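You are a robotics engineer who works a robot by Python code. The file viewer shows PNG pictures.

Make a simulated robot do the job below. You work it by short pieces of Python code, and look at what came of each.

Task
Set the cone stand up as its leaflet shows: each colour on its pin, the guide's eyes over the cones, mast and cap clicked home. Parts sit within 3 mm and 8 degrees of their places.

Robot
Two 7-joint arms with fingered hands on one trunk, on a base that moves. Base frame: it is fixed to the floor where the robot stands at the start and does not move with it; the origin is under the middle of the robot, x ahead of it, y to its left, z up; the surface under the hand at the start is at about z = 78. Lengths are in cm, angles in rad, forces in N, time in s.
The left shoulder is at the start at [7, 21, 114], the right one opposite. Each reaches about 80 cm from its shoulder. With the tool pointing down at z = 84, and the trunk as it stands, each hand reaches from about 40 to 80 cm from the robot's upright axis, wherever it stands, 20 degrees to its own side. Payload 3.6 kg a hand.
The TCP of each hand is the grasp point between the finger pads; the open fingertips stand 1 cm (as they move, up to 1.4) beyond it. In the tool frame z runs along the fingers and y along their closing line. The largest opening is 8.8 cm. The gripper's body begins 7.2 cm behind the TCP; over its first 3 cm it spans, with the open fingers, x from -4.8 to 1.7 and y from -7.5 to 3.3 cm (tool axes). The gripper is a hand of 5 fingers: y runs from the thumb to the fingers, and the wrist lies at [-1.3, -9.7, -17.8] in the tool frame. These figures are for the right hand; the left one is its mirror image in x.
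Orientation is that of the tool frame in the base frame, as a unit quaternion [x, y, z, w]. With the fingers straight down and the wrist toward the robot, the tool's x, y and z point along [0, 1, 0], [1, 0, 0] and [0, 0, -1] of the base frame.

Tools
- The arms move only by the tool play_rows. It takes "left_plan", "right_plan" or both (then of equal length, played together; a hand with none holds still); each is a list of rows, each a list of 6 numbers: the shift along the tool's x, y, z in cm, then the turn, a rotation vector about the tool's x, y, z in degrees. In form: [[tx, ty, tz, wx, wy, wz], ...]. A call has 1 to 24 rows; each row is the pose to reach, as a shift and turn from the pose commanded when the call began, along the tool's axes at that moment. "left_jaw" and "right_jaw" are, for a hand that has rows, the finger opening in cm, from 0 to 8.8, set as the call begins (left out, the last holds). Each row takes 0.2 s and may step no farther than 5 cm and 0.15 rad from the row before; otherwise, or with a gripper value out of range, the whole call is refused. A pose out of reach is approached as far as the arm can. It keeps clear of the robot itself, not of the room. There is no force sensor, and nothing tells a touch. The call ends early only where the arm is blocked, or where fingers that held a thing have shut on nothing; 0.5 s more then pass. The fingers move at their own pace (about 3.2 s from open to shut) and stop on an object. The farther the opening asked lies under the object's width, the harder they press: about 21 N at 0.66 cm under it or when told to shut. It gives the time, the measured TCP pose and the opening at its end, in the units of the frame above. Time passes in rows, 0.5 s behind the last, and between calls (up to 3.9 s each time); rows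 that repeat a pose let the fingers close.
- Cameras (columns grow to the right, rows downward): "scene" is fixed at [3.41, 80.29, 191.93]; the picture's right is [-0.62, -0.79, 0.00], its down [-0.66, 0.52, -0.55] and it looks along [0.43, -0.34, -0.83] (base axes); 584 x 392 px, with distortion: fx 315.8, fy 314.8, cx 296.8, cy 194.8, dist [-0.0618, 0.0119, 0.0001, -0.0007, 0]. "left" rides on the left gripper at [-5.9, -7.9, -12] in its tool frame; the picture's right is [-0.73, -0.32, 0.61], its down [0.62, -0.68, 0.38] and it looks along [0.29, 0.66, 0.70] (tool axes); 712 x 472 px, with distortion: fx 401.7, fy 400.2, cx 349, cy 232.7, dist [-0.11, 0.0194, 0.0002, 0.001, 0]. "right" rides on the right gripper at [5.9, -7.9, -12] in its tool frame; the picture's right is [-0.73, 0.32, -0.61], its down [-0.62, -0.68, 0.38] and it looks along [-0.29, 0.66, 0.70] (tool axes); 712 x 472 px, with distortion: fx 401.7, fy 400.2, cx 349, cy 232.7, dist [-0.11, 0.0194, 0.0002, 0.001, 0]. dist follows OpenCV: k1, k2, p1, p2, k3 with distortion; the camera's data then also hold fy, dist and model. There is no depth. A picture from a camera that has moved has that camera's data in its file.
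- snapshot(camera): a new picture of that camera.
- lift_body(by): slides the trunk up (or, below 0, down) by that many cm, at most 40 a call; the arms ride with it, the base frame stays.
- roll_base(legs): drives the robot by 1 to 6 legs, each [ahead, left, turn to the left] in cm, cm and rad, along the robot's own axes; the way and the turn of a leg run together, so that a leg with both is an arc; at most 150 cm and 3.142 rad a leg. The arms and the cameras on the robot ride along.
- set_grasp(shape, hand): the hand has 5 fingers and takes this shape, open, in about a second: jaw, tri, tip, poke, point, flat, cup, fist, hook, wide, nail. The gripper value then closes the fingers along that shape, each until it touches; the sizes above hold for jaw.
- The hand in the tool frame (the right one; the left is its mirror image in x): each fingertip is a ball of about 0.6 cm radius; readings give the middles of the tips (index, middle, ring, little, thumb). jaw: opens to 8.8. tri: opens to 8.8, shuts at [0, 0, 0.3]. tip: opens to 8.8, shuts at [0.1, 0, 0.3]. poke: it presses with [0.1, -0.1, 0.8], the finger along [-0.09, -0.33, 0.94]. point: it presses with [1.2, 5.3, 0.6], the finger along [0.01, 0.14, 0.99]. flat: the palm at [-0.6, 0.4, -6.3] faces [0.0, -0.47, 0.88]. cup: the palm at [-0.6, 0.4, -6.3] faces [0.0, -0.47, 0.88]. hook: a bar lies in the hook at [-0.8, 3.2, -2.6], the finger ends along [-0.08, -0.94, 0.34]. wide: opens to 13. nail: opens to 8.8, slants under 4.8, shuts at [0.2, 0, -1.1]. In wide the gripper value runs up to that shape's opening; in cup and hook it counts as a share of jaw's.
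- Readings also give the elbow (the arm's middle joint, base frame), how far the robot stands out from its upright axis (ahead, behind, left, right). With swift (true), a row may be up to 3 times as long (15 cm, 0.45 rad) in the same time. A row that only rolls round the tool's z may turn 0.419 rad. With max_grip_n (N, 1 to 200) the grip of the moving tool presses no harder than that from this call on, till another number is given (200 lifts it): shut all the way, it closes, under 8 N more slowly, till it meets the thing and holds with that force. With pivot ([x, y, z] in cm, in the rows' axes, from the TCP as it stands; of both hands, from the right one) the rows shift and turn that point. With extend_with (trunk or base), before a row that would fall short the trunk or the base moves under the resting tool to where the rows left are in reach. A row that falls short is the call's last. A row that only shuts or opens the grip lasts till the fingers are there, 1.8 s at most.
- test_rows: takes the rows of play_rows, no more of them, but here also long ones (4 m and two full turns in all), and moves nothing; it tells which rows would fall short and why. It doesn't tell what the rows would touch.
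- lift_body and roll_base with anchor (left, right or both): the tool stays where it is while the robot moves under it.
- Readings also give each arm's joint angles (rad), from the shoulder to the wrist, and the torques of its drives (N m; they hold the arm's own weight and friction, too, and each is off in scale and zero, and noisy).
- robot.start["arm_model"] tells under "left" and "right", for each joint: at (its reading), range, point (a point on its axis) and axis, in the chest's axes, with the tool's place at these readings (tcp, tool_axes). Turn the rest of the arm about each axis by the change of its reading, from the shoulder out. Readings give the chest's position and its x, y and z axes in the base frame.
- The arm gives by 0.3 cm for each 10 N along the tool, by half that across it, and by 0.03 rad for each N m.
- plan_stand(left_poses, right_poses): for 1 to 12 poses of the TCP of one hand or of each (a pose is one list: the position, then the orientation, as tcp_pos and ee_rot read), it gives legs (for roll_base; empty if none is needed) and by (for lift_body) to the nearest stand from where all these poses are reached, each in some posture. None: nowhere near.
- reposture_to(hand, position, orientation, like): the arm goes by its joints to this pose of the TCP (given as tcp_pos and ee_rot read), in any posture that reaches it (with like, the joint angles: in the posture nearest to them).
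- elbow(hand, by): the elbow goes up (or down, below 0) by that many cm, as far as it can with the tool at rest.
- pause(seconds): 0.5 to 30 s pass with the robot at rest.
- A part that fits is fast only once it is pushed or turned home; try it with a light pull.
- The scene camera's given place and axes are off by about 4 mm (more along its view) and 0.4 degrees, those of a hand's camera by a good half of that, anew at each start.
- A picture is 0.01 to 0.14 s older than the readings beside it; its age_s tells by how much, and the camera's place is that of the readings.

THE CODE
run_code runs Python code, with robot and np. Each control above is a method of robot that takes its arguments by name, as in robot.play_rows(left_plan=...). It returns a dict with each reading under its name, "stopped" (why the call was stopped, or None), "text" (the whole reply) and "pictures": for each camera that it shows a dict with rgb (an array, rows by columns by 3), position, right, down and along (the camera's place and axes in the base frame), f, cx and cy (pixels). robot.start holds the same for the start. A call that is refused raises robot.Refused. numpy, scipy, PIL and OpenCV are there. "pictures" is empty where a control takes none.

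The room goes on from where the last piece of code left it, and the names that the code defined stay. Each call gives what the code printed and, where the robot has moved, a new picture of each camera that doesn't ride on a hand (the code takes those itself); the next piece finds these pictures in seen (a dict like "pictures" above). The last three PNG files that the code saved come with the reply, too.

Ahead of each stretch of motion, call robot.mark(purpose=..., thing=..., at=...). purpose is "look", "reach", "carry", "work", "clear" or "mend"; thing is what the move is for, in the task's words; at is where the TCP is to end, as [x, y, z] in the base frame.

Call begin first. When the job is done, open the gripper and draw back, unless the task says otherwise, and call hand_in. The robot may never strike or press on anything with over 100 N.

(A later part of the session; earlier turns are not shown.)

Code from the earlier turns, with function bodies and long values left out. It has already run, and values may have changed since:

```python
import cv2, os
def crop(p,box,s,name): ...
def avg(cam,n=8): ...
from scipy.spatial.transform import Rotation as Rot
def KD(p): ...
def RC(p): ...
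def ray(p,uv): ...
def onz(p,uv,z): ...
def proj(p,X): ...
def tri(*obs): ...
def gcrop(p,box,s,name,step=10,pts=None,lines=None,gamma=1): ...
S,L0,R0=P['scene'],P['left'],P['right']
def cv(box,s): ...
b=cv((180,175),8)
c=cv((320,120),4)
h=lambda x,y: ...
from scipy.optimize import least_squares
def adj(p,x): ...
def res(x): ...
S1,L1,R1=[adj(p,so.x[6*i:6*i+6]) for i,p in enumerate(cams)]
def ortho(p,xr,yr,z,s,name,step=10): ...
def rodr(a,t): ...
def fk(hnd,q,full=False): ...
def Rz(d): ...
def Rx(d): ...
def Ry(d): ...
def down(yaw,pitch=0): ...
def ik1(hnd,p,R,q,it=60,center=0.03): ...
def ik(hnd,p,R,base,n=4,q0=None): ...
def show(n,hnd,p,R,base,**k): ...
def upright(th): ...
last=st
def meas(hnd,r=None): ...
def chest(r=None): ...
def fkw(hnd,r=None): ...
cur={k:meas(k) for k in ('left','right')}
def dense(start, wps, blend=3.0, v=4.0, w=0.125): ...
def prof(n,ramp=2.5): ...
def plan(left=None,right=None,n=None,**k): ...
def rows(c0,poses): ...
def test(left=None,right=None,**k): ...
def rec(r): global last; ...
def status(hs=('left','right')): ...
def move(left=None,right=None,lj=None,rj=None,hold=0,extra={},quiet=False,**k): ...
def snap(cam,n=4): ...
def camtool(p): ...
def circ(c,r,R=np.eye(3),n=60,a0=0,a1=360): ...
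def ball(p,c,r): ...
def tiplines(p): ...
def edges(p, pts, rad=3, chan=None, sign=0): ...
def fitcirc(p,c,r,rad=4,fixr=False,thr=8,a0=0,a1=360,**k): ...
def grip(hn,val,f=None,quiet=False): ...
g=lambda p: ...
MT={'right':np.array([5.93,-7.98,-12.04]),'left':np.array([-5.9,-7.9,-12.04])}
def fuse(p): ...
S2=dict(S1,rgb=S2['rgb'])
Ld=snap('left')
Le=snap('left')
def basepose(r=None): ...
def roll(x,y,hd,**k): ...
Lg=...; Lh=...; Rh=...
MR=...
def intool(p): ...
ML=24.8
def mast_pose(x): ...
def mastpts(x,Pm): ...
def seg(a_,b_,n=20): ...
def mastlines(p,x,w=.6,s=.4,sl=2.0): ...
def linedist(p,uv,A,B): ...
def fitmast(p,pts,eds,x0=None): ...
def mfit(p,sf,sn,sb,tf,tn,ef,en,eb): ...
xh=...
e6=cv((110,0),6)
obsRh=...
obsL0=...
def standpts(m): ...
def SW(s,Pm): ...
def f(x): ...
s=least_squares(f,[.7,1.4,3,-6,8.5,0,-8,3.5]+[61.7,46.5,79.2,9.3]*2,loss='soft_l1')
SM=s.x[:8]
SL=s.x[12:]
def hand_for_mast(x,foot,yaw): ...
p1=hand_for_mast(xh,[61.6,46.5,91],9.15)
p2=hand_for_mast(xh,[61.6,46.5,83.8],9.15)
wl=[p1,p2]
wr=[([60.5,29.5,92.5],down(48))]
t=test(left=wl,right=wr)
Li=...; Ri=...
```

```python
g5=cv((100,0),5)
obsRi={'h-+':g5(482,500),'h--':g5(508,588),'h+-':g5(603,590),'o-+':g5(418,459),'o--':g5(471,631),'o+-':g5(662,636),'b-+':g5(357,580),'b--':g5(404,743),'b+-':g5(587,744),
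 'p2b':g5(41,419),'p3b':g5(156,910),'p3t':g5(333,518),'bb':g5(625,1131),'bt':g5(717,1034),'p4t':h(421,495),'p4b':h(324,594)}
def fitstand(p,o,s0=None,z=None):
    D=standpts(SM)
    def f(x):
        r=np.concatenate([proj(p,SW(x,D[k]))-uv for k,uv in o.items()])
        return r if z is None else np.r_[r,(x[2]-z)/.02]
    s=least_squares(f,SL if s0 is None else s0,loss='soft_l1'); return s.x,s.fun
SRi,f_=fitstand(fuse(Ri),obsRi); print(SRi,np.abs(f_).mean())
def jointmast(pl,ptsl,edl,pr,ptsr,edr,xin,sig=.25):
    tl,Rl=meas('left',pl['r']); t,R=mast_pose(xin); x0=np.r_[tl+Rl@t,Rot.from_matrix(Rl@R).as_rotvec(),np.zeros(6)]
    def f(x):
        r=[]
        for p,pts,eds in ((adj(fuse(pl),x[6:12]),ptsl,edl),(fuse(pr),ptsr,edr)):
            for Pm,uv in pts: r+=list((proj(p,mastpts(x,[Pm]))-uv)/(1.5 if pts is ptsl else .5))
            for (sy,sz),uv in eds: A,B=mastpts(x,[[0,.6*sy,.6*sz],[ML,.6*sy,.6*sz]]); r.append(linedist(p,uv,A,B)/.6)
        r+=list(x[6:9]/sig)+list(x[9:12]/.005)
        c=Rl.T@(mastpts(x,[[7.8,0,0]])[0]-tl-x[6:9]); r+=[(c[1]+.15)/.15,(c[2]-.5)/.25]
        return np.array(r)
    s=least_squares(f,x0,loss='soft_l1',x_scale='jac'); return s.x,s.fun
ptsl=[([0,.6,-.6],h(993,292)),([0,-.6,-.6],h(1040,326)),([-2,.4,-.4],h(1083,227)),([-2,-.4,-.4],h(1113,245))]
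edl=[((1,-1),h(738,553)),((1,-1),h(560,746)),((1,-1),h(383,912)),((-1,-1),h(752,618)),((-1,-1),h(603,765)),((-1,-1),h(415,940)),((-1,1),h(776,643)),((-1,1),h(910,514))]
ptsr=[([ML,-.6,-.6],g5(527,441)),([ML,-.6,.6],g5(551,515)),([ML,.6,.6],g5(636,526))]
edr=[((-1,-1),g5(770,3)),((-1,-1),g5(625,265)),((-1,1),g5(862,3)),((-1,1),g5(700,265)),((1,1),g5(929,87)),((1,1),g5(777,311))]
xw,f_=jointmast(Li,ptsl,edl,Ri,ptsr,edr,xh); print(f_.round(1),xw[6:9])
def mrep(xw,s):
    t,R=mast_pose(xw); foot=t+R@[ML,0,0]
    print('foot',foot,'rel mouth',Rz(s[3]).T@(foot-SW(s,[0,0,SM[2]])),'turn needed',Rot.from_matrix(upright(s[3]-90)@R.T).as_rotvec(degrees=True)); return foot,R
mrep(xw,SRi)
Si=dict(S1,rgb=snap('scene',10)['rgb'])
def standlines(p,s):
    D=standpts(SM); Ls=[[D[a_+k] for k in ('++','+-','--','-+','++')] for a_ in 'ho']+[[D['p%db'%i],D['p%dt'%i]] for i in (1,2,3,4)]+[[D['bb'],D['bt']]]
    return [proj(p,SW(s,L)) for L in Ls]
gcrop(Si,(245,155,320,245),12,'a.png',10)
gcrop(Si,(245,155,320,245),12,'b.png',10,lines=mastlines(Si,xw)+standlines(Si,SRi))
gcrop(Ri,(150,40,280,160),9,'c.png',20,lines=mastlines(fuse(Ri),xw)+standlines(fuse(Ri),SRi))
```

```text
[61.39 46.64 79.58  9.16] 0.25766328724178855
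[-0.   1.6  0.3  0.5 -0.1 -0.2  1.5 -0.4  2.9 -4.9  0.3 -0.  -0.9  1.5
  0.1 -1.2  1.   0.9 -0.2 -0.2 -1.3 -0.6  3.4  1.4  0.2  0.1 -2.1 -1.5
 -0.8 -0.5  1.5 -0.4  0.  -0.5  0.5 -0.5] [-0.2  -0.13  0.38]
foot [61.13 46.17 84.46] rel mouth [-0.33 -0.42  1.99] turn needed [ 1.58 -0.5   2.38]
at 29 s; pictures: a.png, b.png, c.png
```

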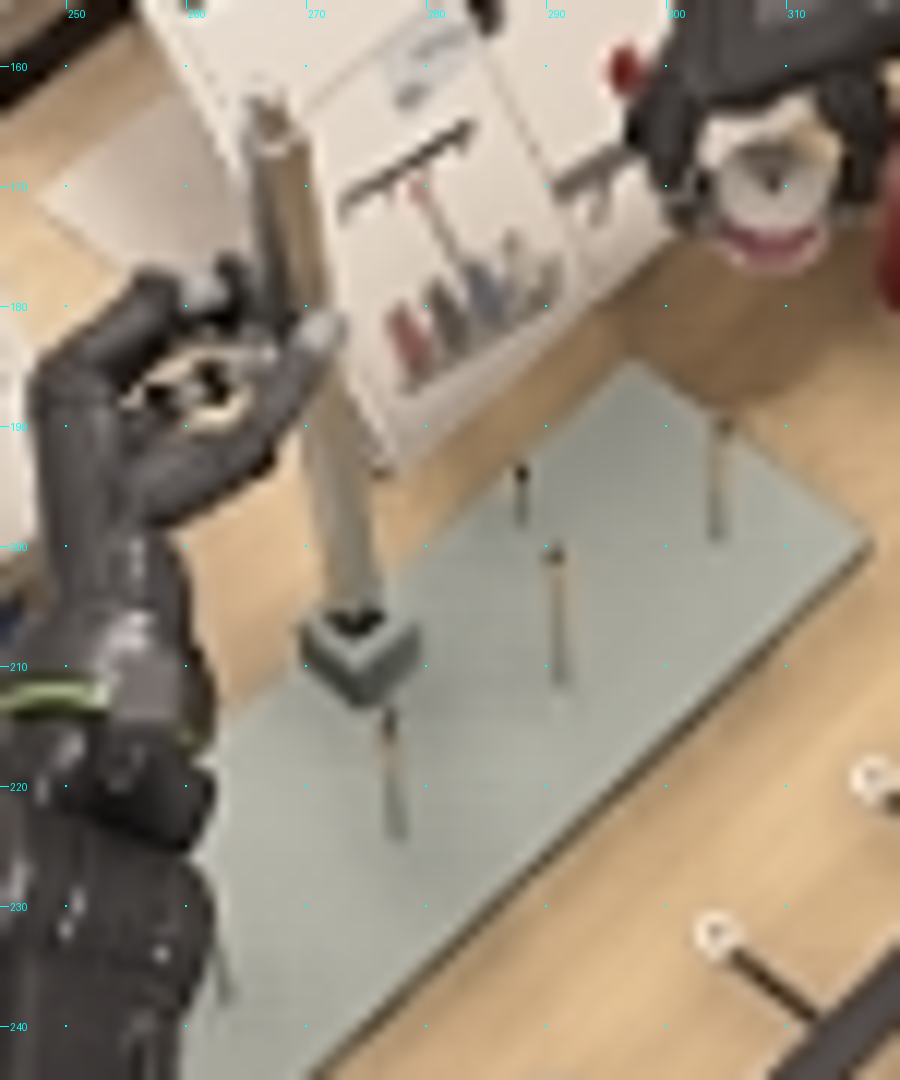

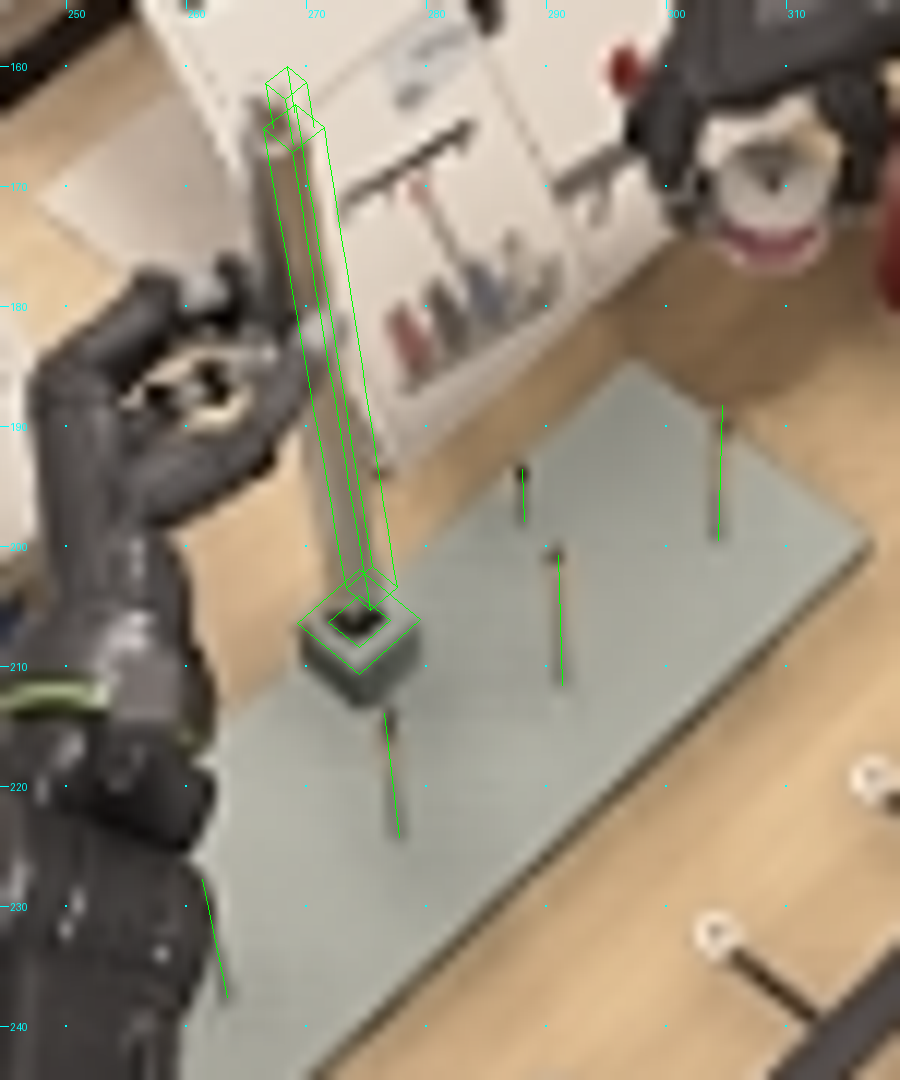

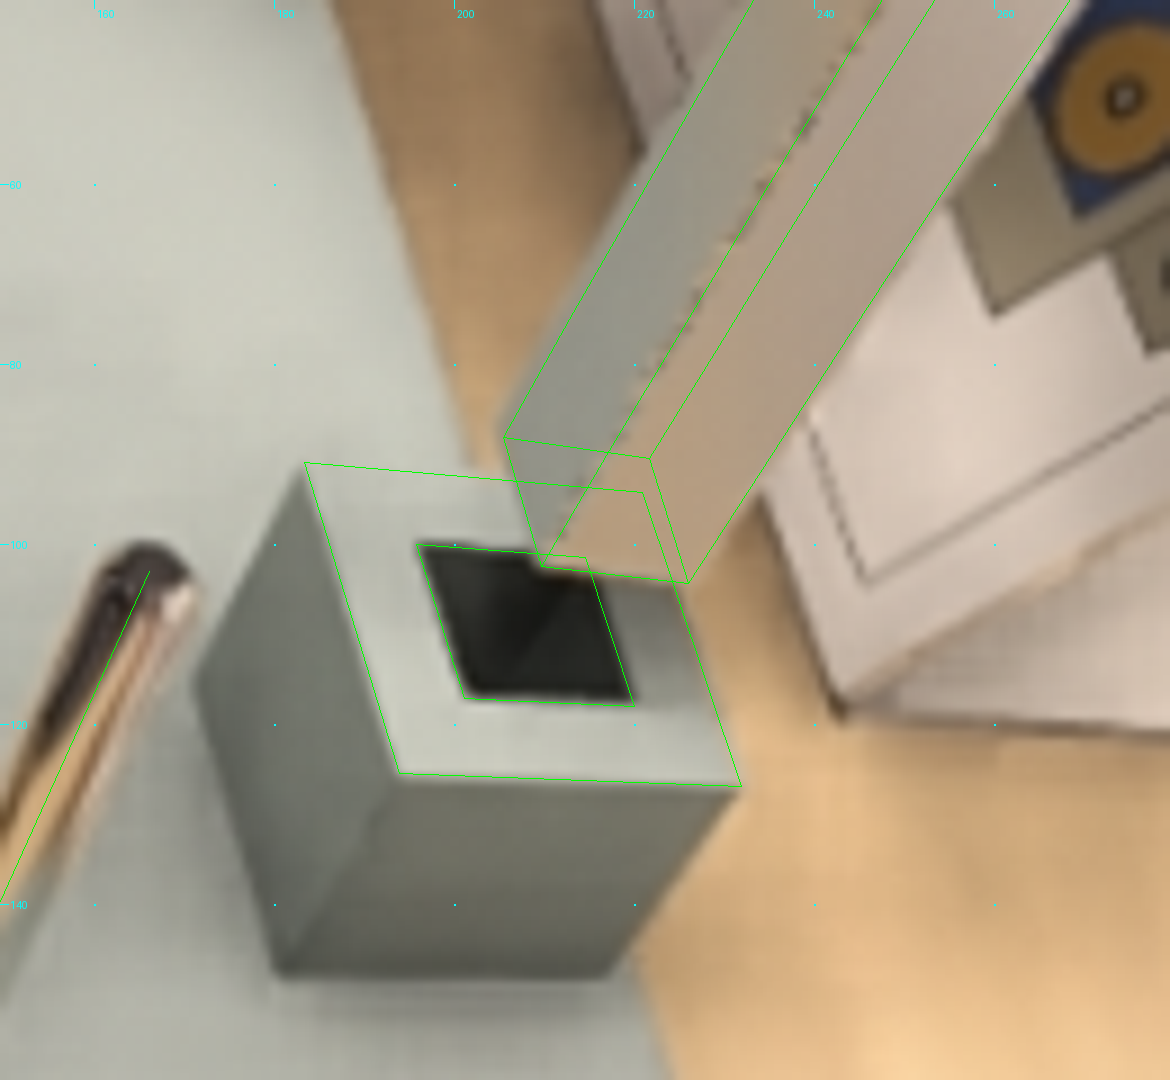

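```python
k12=cv((245,155),12)
D=standpts(SM); D['hc']=np.array([0,0,SM[2]])
obsS={'hc':b(757,250),'p1t':b(653,425),'p1b':b(671,505),'p2t':k12(389,714),'p2b':k12(399,833),'p3t':k12(555,553),'p3b':k12(562,681),'p4t':k12(723,425),'p4b':k12(717,536),'bt':k12(520,470),'bb':k12(522,520)}
def regscene(s):
    f=lambda x:np.r_[np.concatenate([proj(adj(S1,x),SW(s,D[k]))-uv for k,uv in obsS.items()])/.3,x[:3]/.5,x[3:]/.005]
    o=least_squares(f,np.zeros(6),loss='soft_l1',x_scale='jac'); return adj(S1,o.x)
Sreg=regscene(SRi); print(proj(Sreg,SW(SRi,D['hc'])),obsS['hc'])
G=Si['rgb'].astype(float).mean(2)
for v in (170,172,196,199,201,202): print(v,G[v,263:280].round(0))
G0=S2['rgb'].astype(float).mean(2); print(G0[203:210,271:279].round(0))
def jointmast(pl,ptsl,edl,pr,ptsr,edr,xin,sc,sig=.3):
    tl,Rl=meas('left',pl['r']); t,R=mast_pose(xin); x0=np.r_[tl+Rl@t,Rot.from_matrix(Rl@R).as_rotvec(),np.zeros(6),1]
    def f(x):
        r=[]; k=np.array([1,x[12],x[12]])
        for p,pts,eds in ((adj(fuse(pl),x[6:12]),ptsl,edl),(fuse(pr),ptsr,edr)):
            for Pm,uv in pts: r+=list((proj(p,mastpts(x,[Pm*k]))-uv)/(1.5 if pts is ptsl else .7))
            for (sy,sz),uv in eds: A,B=mastpts(x,np.array([[0,.6*sy,.6*sz],[ML,.6*sy,.6*sz]])*k); r.append(linedist(p,uv,A,B)/(1.2 if pts is ptsl else .7))
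        A,B=mastpts(x,[[0,0,0],[ML,0,0]])
        for uv in sc: r.append(linedist(Sreg,uv,A,B)/.2)
        r+=list(x[6:9]/sig)+list(x[9:12]/.005)
        c=Rl.T@(mastpts(x,[[7.8,0,0]])[0]-tl-x[6:9]); r+=[(c[1]+.15)/.15,(c[2]-.5)/.25]
        return np.array(r)
    s=least_squares(f,x0,loss='soft_l1',x_scale='jac'); return s.x,s.fun
xw,f_=jointmast(Li,ptsl,edl,Ri,ptsr,edr,xh,[(273.6,200),(268.1,170)]); print(f_.round(1),xw[6:9],xw[12]); mrep(xw,SRi)
```

```text
[274.32 206.12] (274.125, 205.75)
170 [156. 173. 168.  97.  97. 111. 108. 113. 196. 224. 208. 161. 115.  97.
 124. 217. 151.]
172 [163. 165. 155. 106.  83. 114. 114. 107. 149. 227. 148. 182. 222. 219.
 201. 215. 209.]
196 [ 81. 124. 180. 193. 192. 190. 187. 176. 146. 139. 120. 117. 132. 161.
 162. 164. 149.]
199 [173. 180. 183. 182. 181. 185. 188. 189. 161. 139. 125. 119. 113. 171.
 165. 162. 162.]
201 [175. 176. 177. 180. 184. 185. 187. 195. 177. 128. 123. 119. 115. 152.
 168. 161. 157.]
202 [173. 175. 177. 179. 183. 186. 187. 190. 172. 126. 125. 120. 115. 141.
 168. 162. 158.]
[[195. 195. 187. 179. 178. 180. 167. 159.]
 [195. 190. 178. 108. 158. 179. 169. 162.]
 [182. 173. 104.  46.  69. 148. 176. 166.]
 [178.  99.  29.  42.  42.  58. 162. 168.]
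 [187. 170.  77.  39.  55. 151. 178. 149.]
 [127. 183. 180. 131. 173. 186. 148.  97.]
 [ 73. 111. 158. 184. 174. 129.  86.  83.]]
[-1.   0.8  0.3  0.2 -1.1 -0.8  1.2 -0.5  0.3 -3.3 -0.3  0.1 -0.2  1.2
  0.9  0.1  0.2 -0.  -0.2  0.1 -0.  -0.2  2.   0.4  0.1 -0.  -1.  -0.4
 -0.1  0.4 -0.3  1.3 -0.1 -0.2  0.4 -0.2  1.1 -0.1] [-0.08  0.39 -0.02] 1.0662842910319466
foot [61.34 46.56 84.06] rel mouth [-0.06 -0.08  1.59] turn needed [ 1.75 -0.55  2.05]
at 29 s; pictures: none, as the robot has not moved
```

```python
def corrected(hn,pivot,turn_deg,shift):
    Rr=Rot.from_rotvec(turn_deg,degrees=True).as_matrix(); p,R=cur[hn]; pm=meas(hn)[0]
    return p+(Rr-np.eye(3))@(pm-pivot)+np.array(shift),Rr@R
foot,R_=mrep(xw,SRi)
tg=corrected('left',foot,[1.6,-.5,2.0],SW(SRi,[0,0,SM[2]+.35])-foot)
move(left=[tg],n=4)
Lj=snap('left');Rj=snap('right');Sj=dict(Sreg,rgb=snap('scene',10)['rgb'])
xp=np.r_[SW(SRi,[0,0,SM[2]+.35+ML]),Rot.from_matrix(upright(SRi[3]-90)).as_rotvec()]
gcrop(Rj,(160,0,300,160),7,'c.png',20,lines=mastlines(fuse(Ri),xp,w=.64)+standlines(fuse(Ri),SRi))
gcrop(Rj,(170,70,250,150),12,'a.png',20)
gcrop(Sj,(245,155,320,245),12,'b.png',10,lines=mastlines(Sj,xp))
G=Sj['rgb'].astype(float).mean(2)
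for v in (170,172,196,199,201,202,204,205,206,207,208): print(v,G[v,263:280].round(0))
```

```text
foot [61.34 46.56 84.06] rel mouth [-0.06 -0.08  1.59] turn needed [ 1.75 -0.55  2.05]
left cmd [61.35 46.59 99.57] meas-cmd [-0.01  0.09  0.2 ] [-0.01  0.13  0.64] fk-cmd [-0.14 -0.07  0.25] [ 0.02 -0.06  0.51] open 0.52
  q [0.838, 0.794, -1.124, 1.716, 0.408, 0.19, 2.115] tau [9.55, 2.53, 6.39, 2.29, 0.16, 0.48, -0.06] elbow [24.59, 78.58, 99.45]
  tips [[-0.27, 0.72, 0.32], [0.95, 0.66, 0.31], [2.26, 0.64, -0.13], [3.63, 0.41, -0.93], [0.09, -1.24, 0.11]]
t 30.0 base [6.28, 34.3, 0.15] chest [6.44, 34.28, 114.05]
170 [156. 166. 215. 220. 146. 114. 130. 138. 128. 147. 197. 166. 116.  97.
 124. 218. 151.]
172 [161. 159. 173. 212. 188. 113. 111. 112. 130. 130. 132. 191. 222. 219.
 201. 216. 209.]
196 [ 90.  81.  71.  53.  63.  72. 148. 194. 157. 144. 127. 115. 114. 151.
 160. 161. 148.]
199 [ 34. 127. 174. 181. 177. 180. 182. 188. 174. 141. 136. 120. 115. 145.
 163. 157. 158.]
201 [177. 167. 170. 173. 177. 179. 182. 187. 179. 142. 137. 123. 120. 130.
 166. 159. 157.]
202 [176. 169. 173. 174. 177. 181. 182. 183. 178. 142. 128. 122. 119. 120.
 170. 163. 160.]
204 [132. 179. 174. 175. 174. 174. 172. 177. 172. 133. 119. 121. 117. 117.
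 151. 163. 161.]
205 [ 79. 182. 175. 171. 170. 168. 169. 168. 138. 119. 114. 117. 116. 116.
 135. 149. 159.]
206 [ 65. 184. 169. 163. 163. 164. 165. 138. 139. 113. 104. 110. 118. 115.
 133. 140. 139.]
207 [ 65. 179. 165. 160. 161. 163. 136.  93. 130. 116.  96. 100. 113. 127.
 138. 127. 109.]
208 [101. 175. 161. 157. 158. 161. 153.  66.  99. 135. 127. 128. 143. 135.
 120.  91.  92.]
at 30 s; pictures: scene, c.png, a.png, b.png
```

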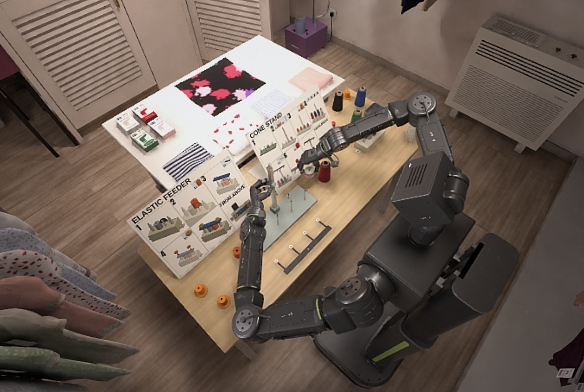

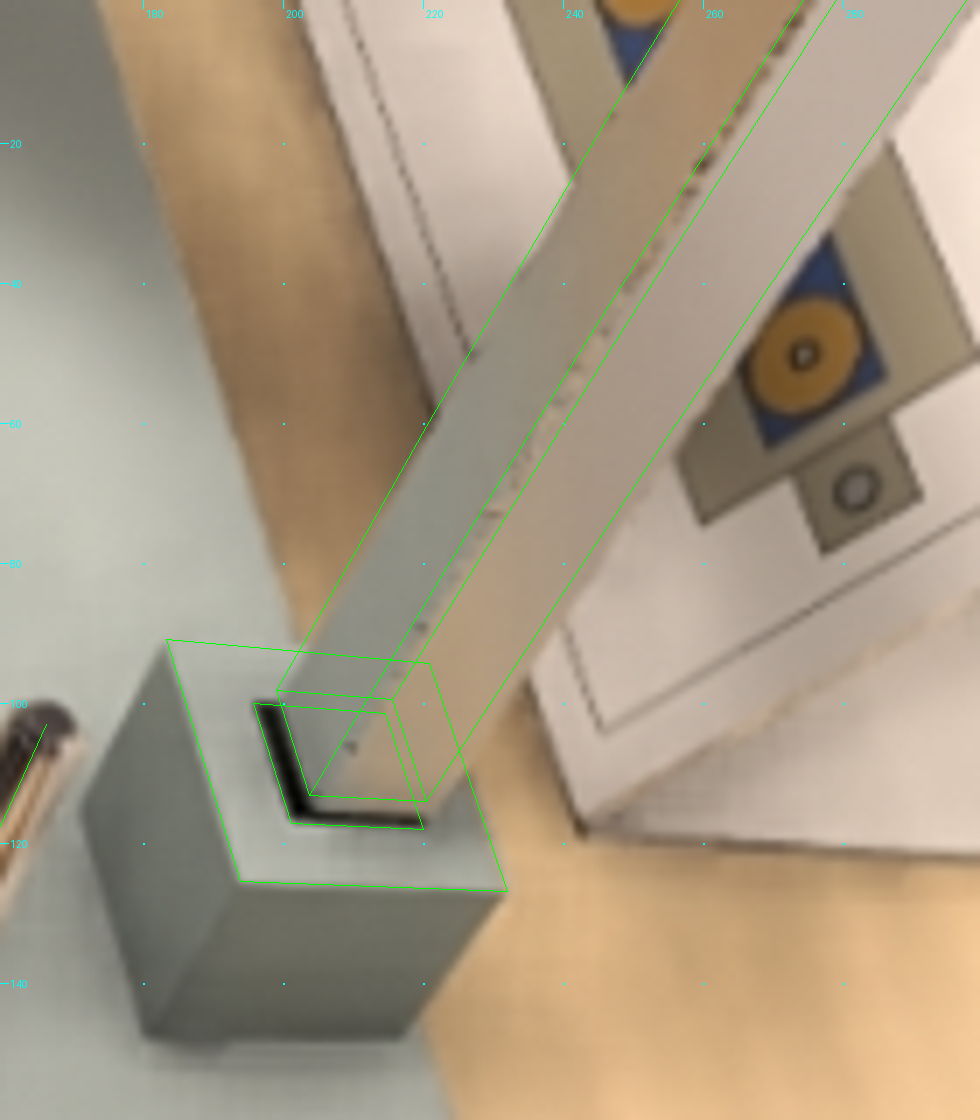

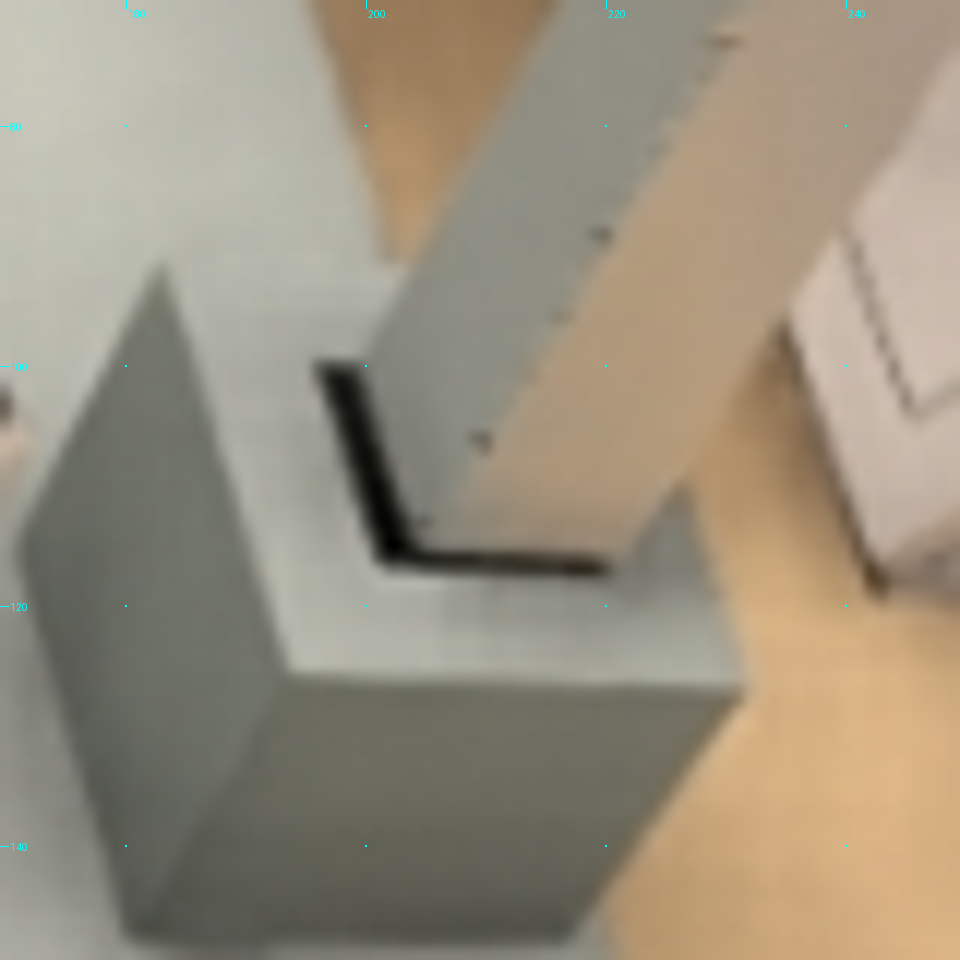

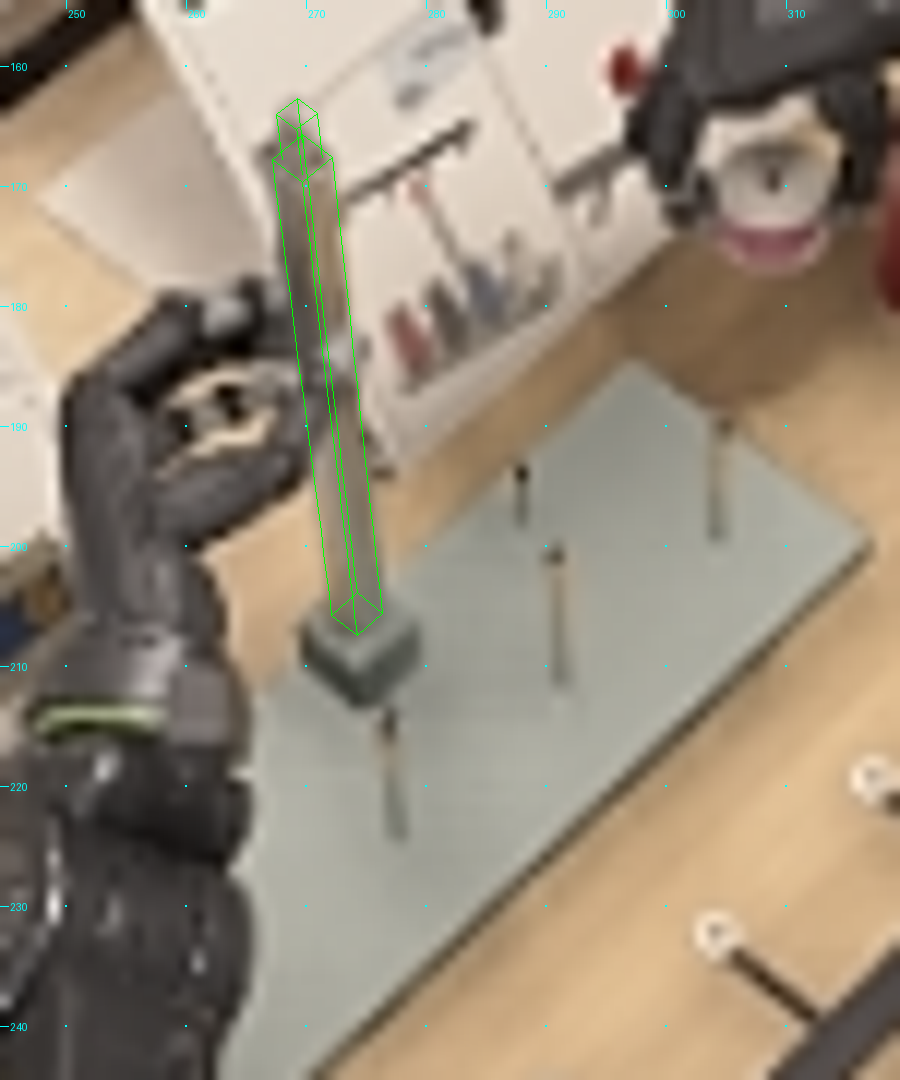

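```python
def sh(hn,d): return (cur[hn][0]+np.array(d,float),cur[hn][1])
def force(hn,r0,r1=None):
    r1=r1 or last; q=r1[hn+'_joint angles']; pp,RR,pts,ax=fk(hn,q,True); J=np.cross(ax,pp-pts)/100
    dt=np.array(r1[hn+'_joint torques'])-np.array(r0[hn+'_joint torques']); w=1/np.array([.7,.7,.35,.35,.1,.1,.05])
    return chest(r1)[1]@np.linalg.lstsq(J*w[:,None],dt*w,rcond=None)[0]
r0=last
move(left=[sh('left',[-.1,-.01,-.05]),sh('left',[-.1,-.01,-1.3])],n=6,blend=0)
print('force by the hand',force('left',r0))
Lk=snap('left');Rk=snap('right')
gcrop(Rk,(170,50,270,160),9,'a.png',20)
gcrop(Lj,(250,90,600,400),3,'b.png',50);gcrop(Lk,(250,90,600,400),3,'c.png',50)
```

```text
left cmd [61.25 46.58 98.27] meas-cmd [-0.19  0.11  0.77] [-0.42 -0.47  0.49] fk-cmd [-0.39 -0.05  0.87] [-0.29 -0.55  0.5 ] open 0.52
  q [0.813, 0.782, -1.115, 1.696, 0.405, 0.215, 2.096] tau [4.42, 4.08, 0.13, -0.54, -0.64, -1.15, -0.37] elbow [24.38, 78.25, 98.87]
  tips [[-0.78, 0.79, 0.31], [0.95, 0.86, 0.3], [2.32, 0.79, 0.01], [3.63, 0.41, -0.93], [-0.19, -1.38, 0.24]]
t 31.6 base [6.28, 34.3, 0.15] chest [6.09, 34.28, 114.12]
force by the hand [ -2.51   0.55 -12.42]
at 32 s; pictures: scene, a.png, b.png, c.png
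```

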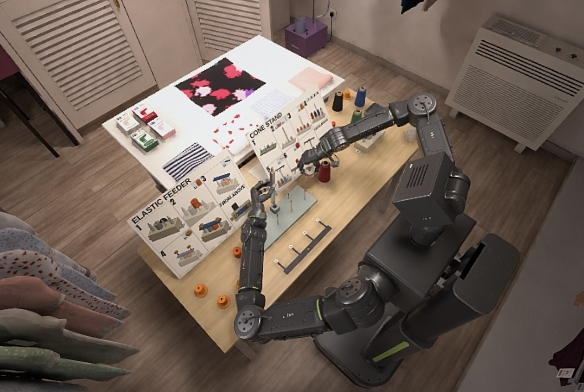

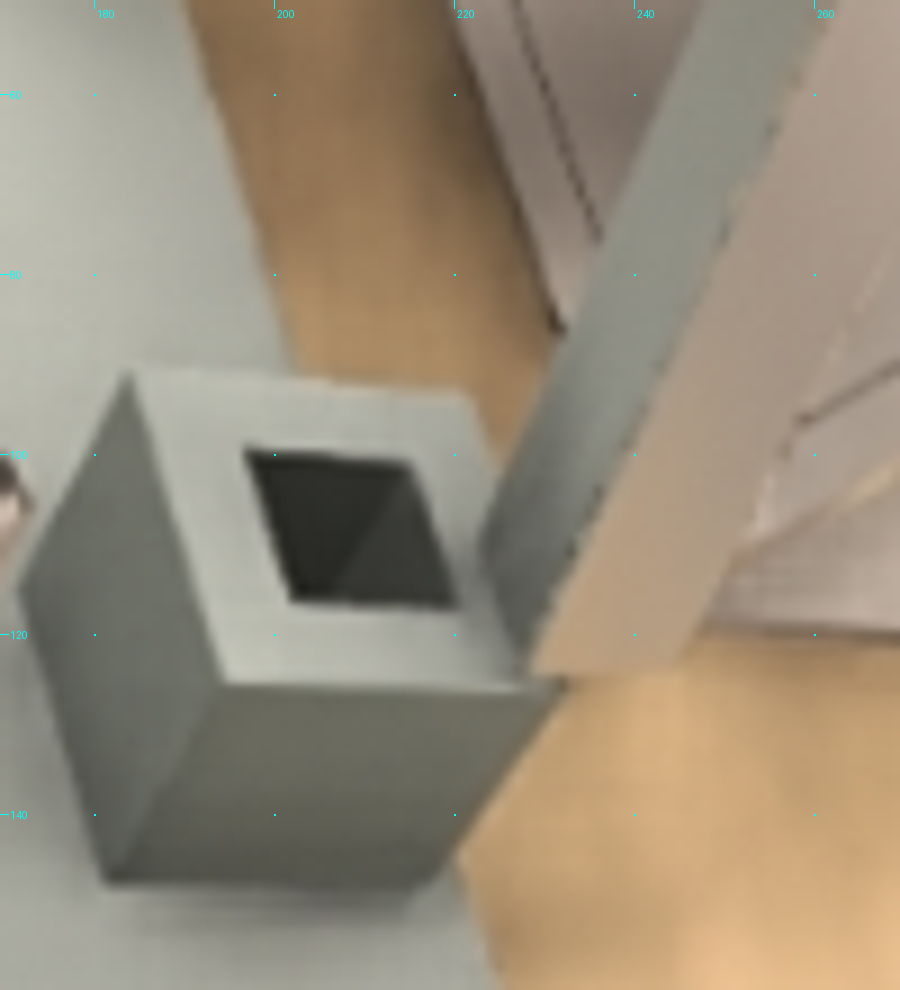

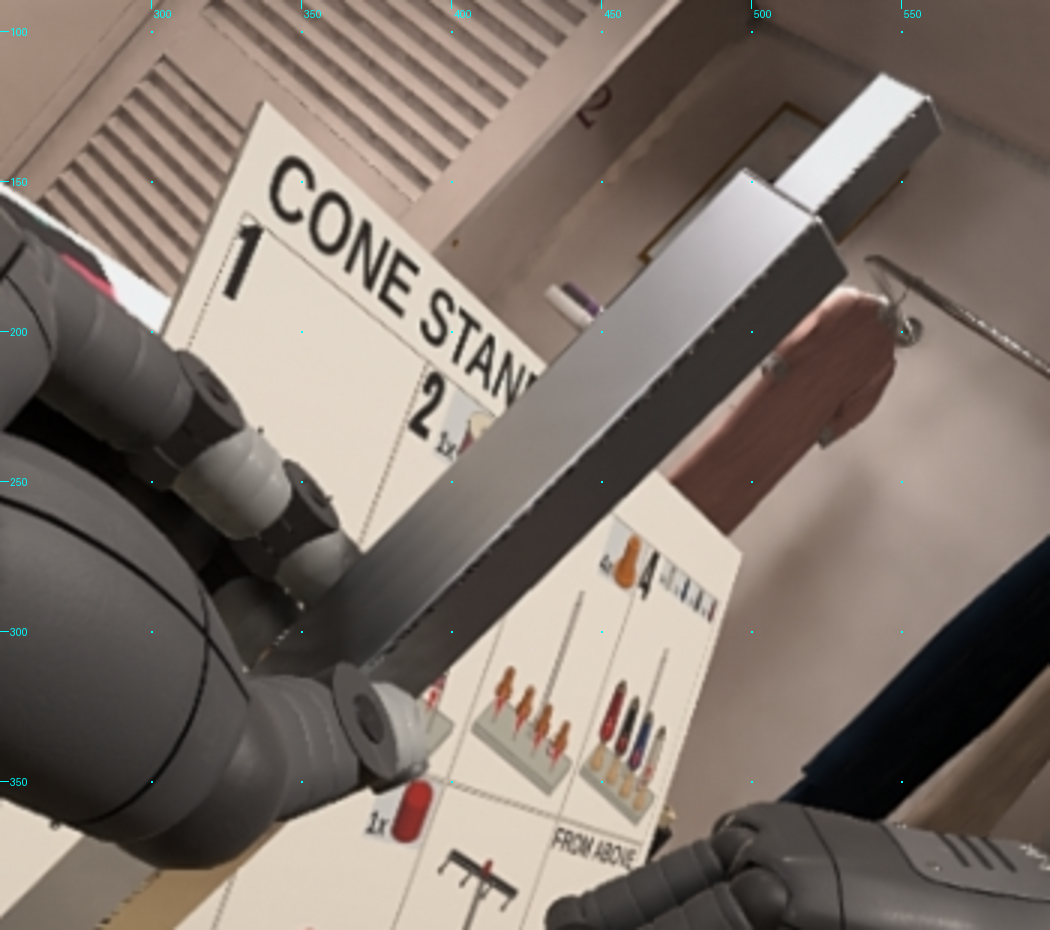

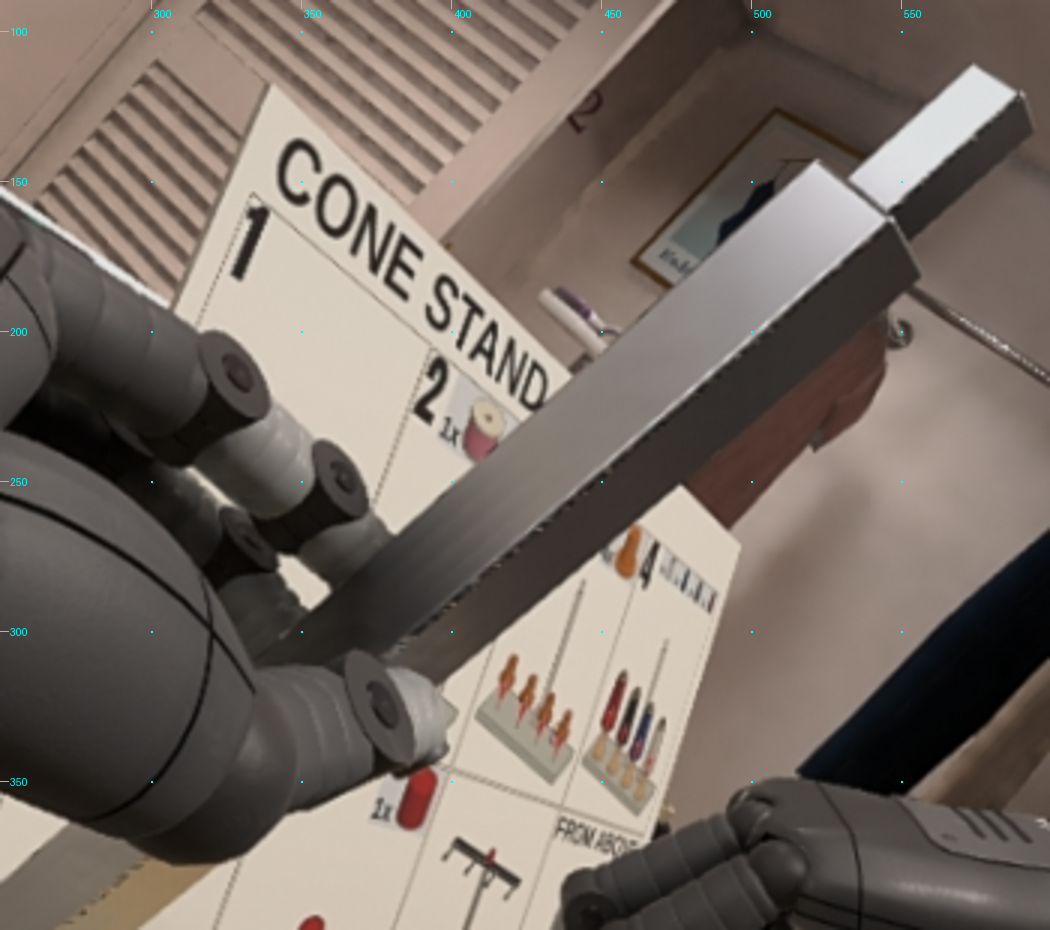

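```python
robot.mark(purpose='mend',thing='mast',at=[61.1,46.6,99.7])
move(left=[sh('left',[-.2,0,1.5])],n=5)
print('force by the hand',force('left',r0))
Ll=snap('left');Rl_=snap('right');Sl=dict(Sreg,rgb=snap('scene',10)['rgb'])
gcrop(Rl_,(160,0,300,160),7,'a.png',20,lines=standlines(fuse(Ri),SRi))
gcrop(Ll,(0,0,712,472),2,'b.png',50)
gcrop(Sl,(245,155,320,245),12,'c.png',10,lines=mastlines(Sj,xp))
G=Sl['rgb'].astype(float).mean(2)
for v in (170,172,196,199,201,202,204): print(v,G[v,263:280].round(0))
```

```text
left cmd [61.05 46.58 99.77] meas-cmd [-0.14  0.16  0.1 ] [-0.12  0.12  0.52] fk-cmd [-0.27 -0.03  0.38] [-0.06 -0.03  0.6 ] open 0.48
  q [0.827, 0.803, -1.112, 1.738, 0.415, 0.178, 2.107] tau [10.19, 3.47, 6.22, 2.5, 0.2, 0.5, -0.03] elbow [24.5, 78.71, 99.35]
  tips [[-0.33, 0.84, 0.31], [0.81, 0.68, 0.25], [2.35, 0.6, -0.08], [3.63, 0.41, -0.93], [-0.23, -1.3, 0.31]]
t 32.8 base [6.28, 34.3, 0.15] chest [6.39, 34.3, 114.16]
force by the hand [-0.88  0.93  0.07]
170 [156. 167. 217. 216. 166. 131. 123. 132. 129. 128. 170. 164. 116.  97.
 124. 218. 151.]
172 [162. 160. 173. 210. 222. 131. 103. 109. 137. 132. 122. 190. 222. 219.
 201. 217. 209.]
196 [ 90.  88.  85.  69.  57.  67.  77. 144. 188. 151. 140. 125. 122. 121.
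 150. 159. 145.]
199 [ 49.  47.  95. 158. 183. 182. 183. 185. 192. 166. 137. 134. 121. 120.
 137. 157. 153.]
201 [194. 184. 177. 175. 177. 179. 182. 185. 188. 175. 141. 132. 123. 122.
 128. 152. 155.]
202 [172. 180. 175. 176. 178. 181. 183. 183. 184. 177. 142. 131. 123. 122.
 129. 159. 161.]
204 [ 70. 174. 183. 179. 179. 177. 174. 178. 175. 152. 129. 124. 119. 121.
 126. 155. 161.]
at 33 s; pictures: scene, a.png, b.png, c.png
```

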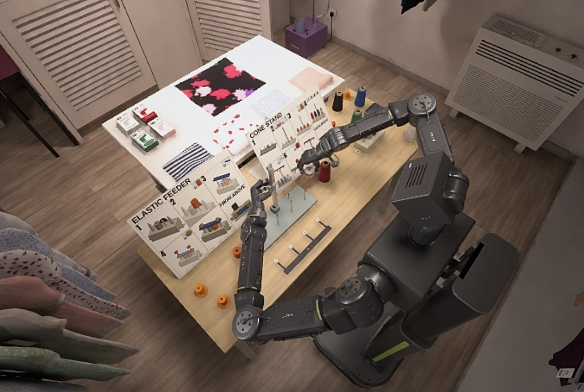

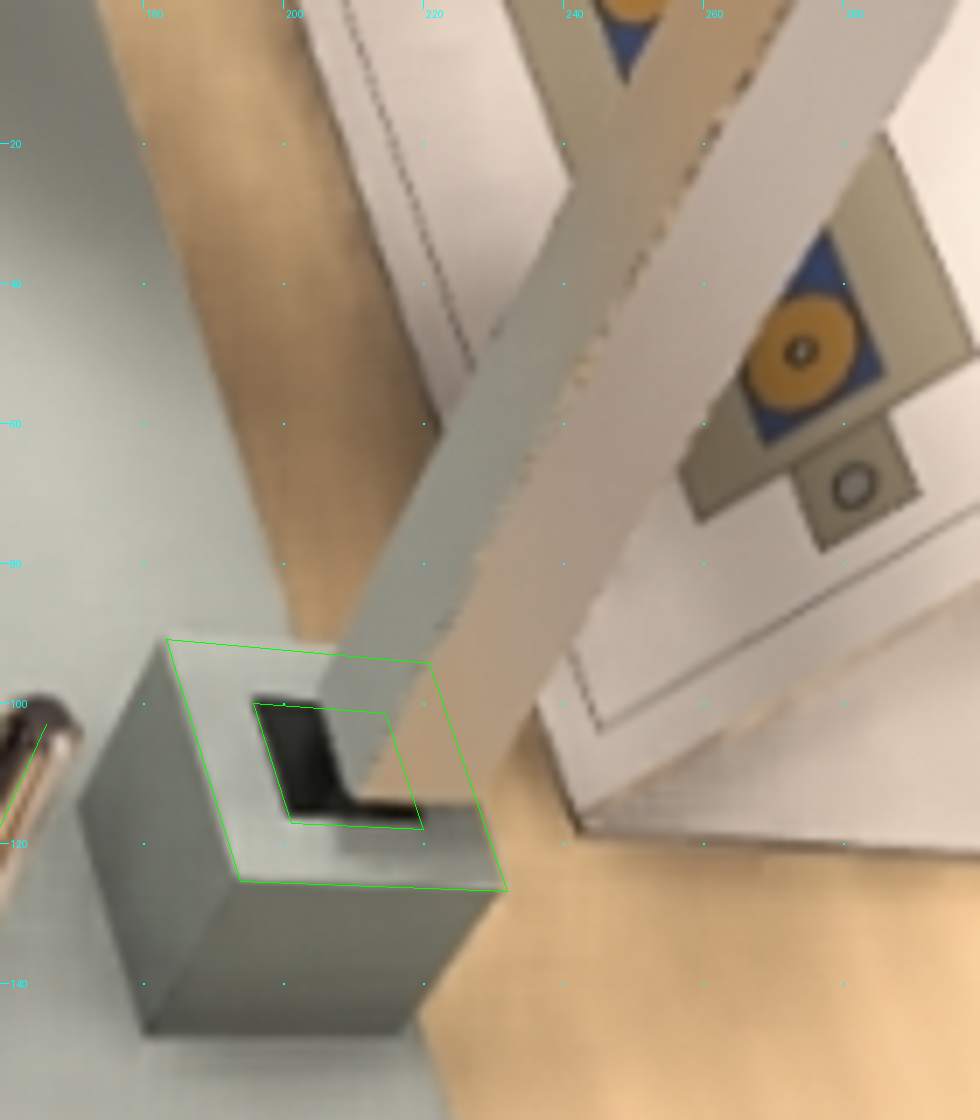

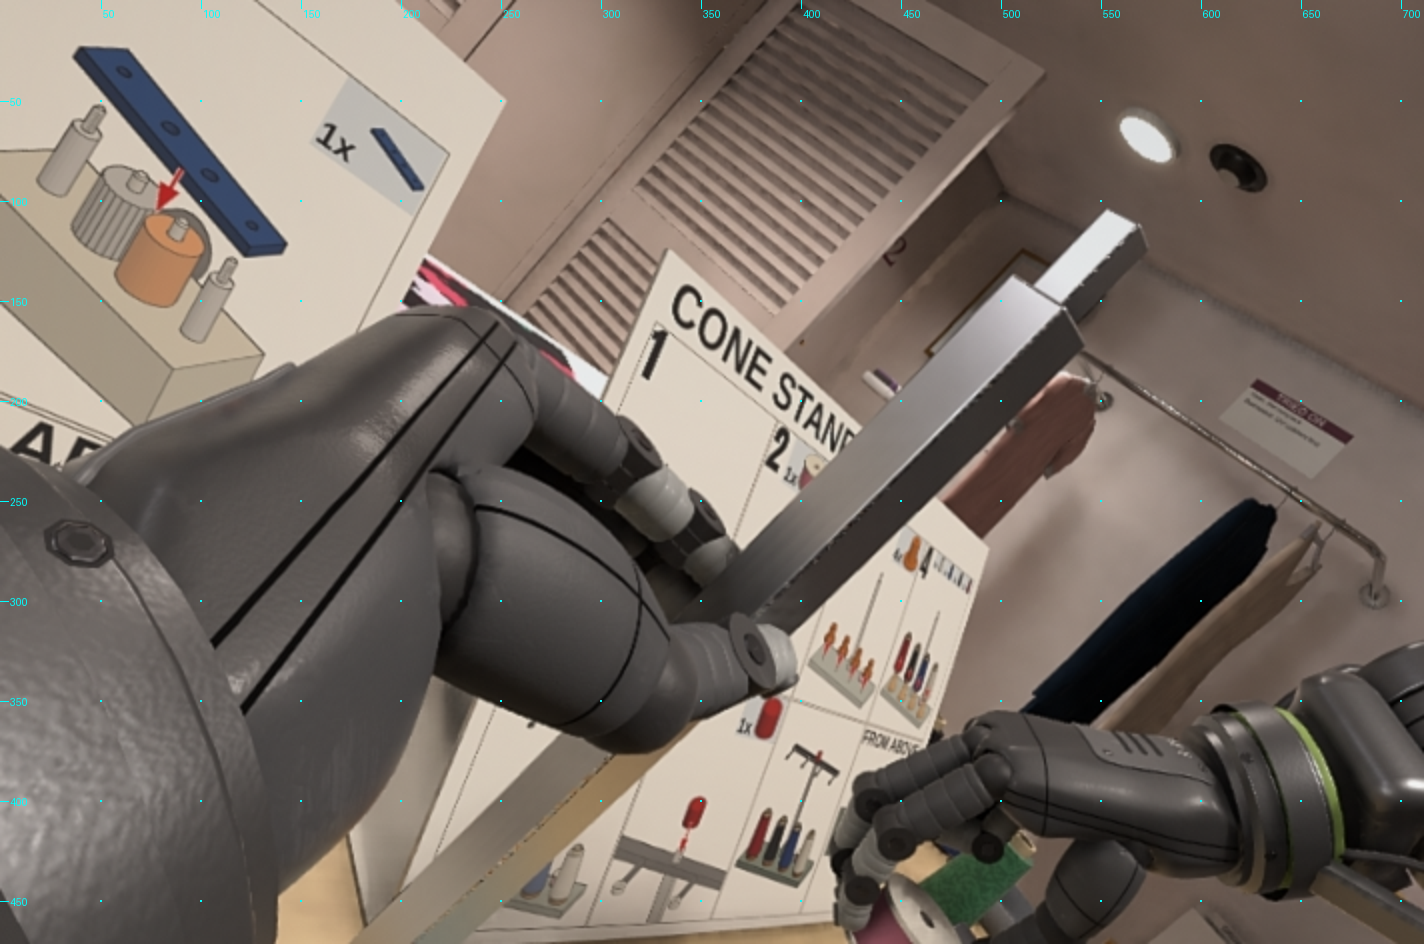

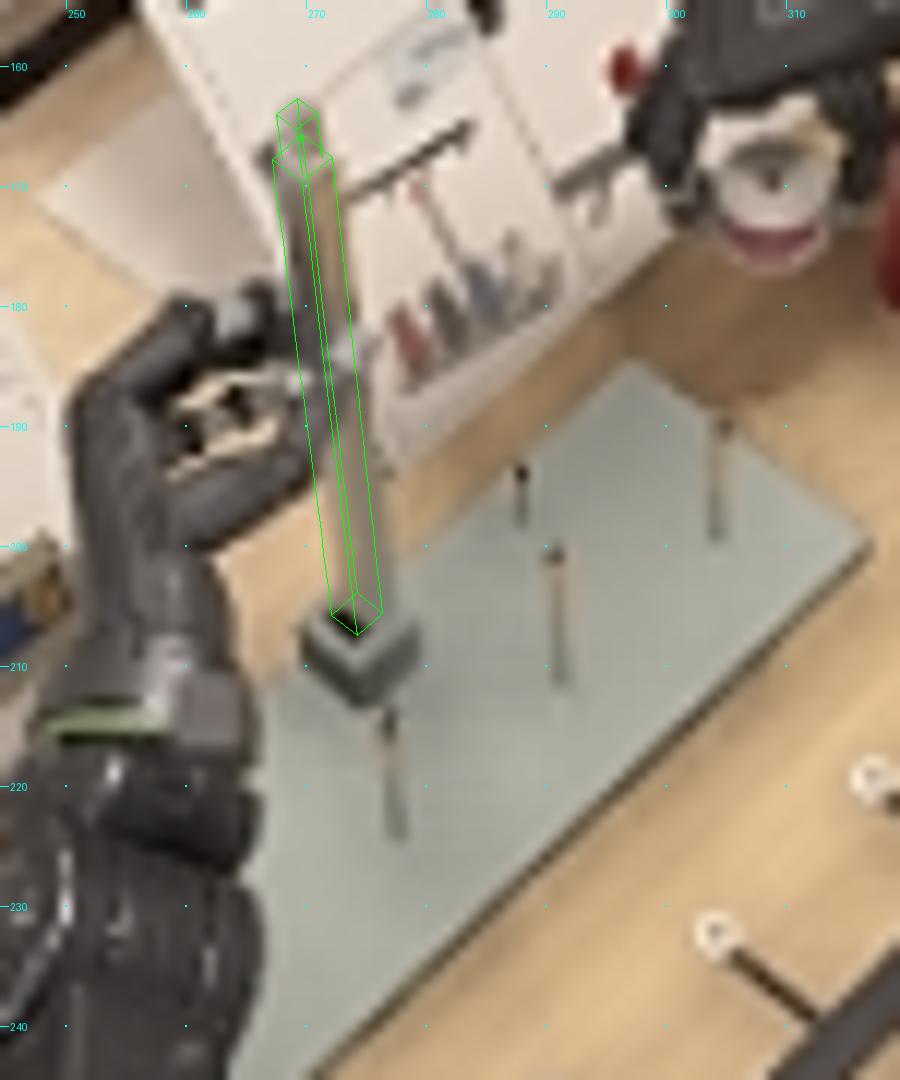

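```python
def imshift(p,q,box):
    x0,y0,x1,y1=box; A=g(p)[y0:y1,x0:x1];B=g(q)[y0:y1,x0:x1]
    cc,W=cv2.findTransformECC(A,B,np.eye(2,3,dtype=np.float32),cv2.MOTION_TRANSLATION,(3,100,1e-6),None,3); return W[:,2]
def footrel(p,uvs,hs):
    d=imshift(Ri,p,(120,125,250,240))
    for hh in hs:
        W=np.array([Rz(SRi[3]).T@(onz(fuse(Ri),np.array(uv)-d,SRi[2]+SM[2]+hh)-SRi[:3]) for uv in uvs])
        c_=(W[0]+W[2])/2
        print(' h',hh,'corners',W[:,:2].round(2).tolist(),'centre',c_[:2],'scene',proj(Sreg,SW(SRi,c_+[0,0,3-hh])))
q12=cv((170,70),12);q7=cv((160,0),7);q9=cv((170,50),9)
print('j');footrel(Rj,[q12(358,372),q12(415,550),q12(618,560)],[0,.2,.35])
print('k');footrel(Rk,[q9(478,550),q9(522,680),q9(672,674)],[0])
print('l');footrel(Rl_,[q7(319,694),q7(355,799),q7(478,803)],[.5,.7,.9])
def cen(G,v):
    row=G[v,268:281]; x=np.arange(268,281); xs=np.arange(268,280,.02); r_=np.interp(xs,x,row); i=r_.argmin()
    lo=xs[:i][r_[:i]>160].max(); hi=xs[i:][r_[i:]>141].min(); return (lo+hi)/2
for n,p in (('i',Si),('j',Sj),('l',Sl)):
    G=p['rgb'].astype(float).mean(2); print(n,np.mean([cen(G,v) for v in (200,201,202)]))
w_=np.clip(180-G0[203:210,271:278],0,None); w_[5:,0]=0;w_[6,:]=0; print((w_.sum(0)@np.arange(271,278))/w_.sum(),(w_.sum(1)@np.arange(203,210))/w_.sum())
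```

```text
j
 h 0 corners [[-0.47, 0.7], [-0.46, -0.58], [0.86, -0.57]] centre [0.2  0.07] scene [273.38 202.04]
 h 0.2 corners [[-0.58, 0.54], [-0.58, -0.73], [0.73, -0.72]] centre [ 0.07 -0.09] scene [273.88 201.97]
 h 0.35 corners [[-0.67, 0.42], [-0.67, -0.84], [0.63, -0.83]] centre [-0.02 -0.21] scene [274.25 201.92]
k
 h 0 corners [[1.06, -0.1], [1.06, -1.37], [2.48, -1.25]] centre [ 1.77 -0.68] scene [271.9  198.63]
l
 h 0.5 corners [[-0.26, 0.45], [-0.24, -0.83], [1.14, -0.8]] centre [ 0.44 -0.17] scene [273.37 201.31]
 h 0.7 corners [[-0.39, 0.29], [-0.36, -0.98], [1.01, -0.95]] centre [ 0.31 -0.33] scene [273.88 201.25]
 h 0.9 corners [[-0.51, 0.13], [-0.48, -1.13], [0.87, -1.1]] centre [ 0.18 -0.49] scene [274.38 201.19]
i 273.499999999995
j 273.88999999999464
l 274.9166666666604
274.29415359543697 205.97759217763294
at 33 s; pictures: none, as the robot has not moved
```

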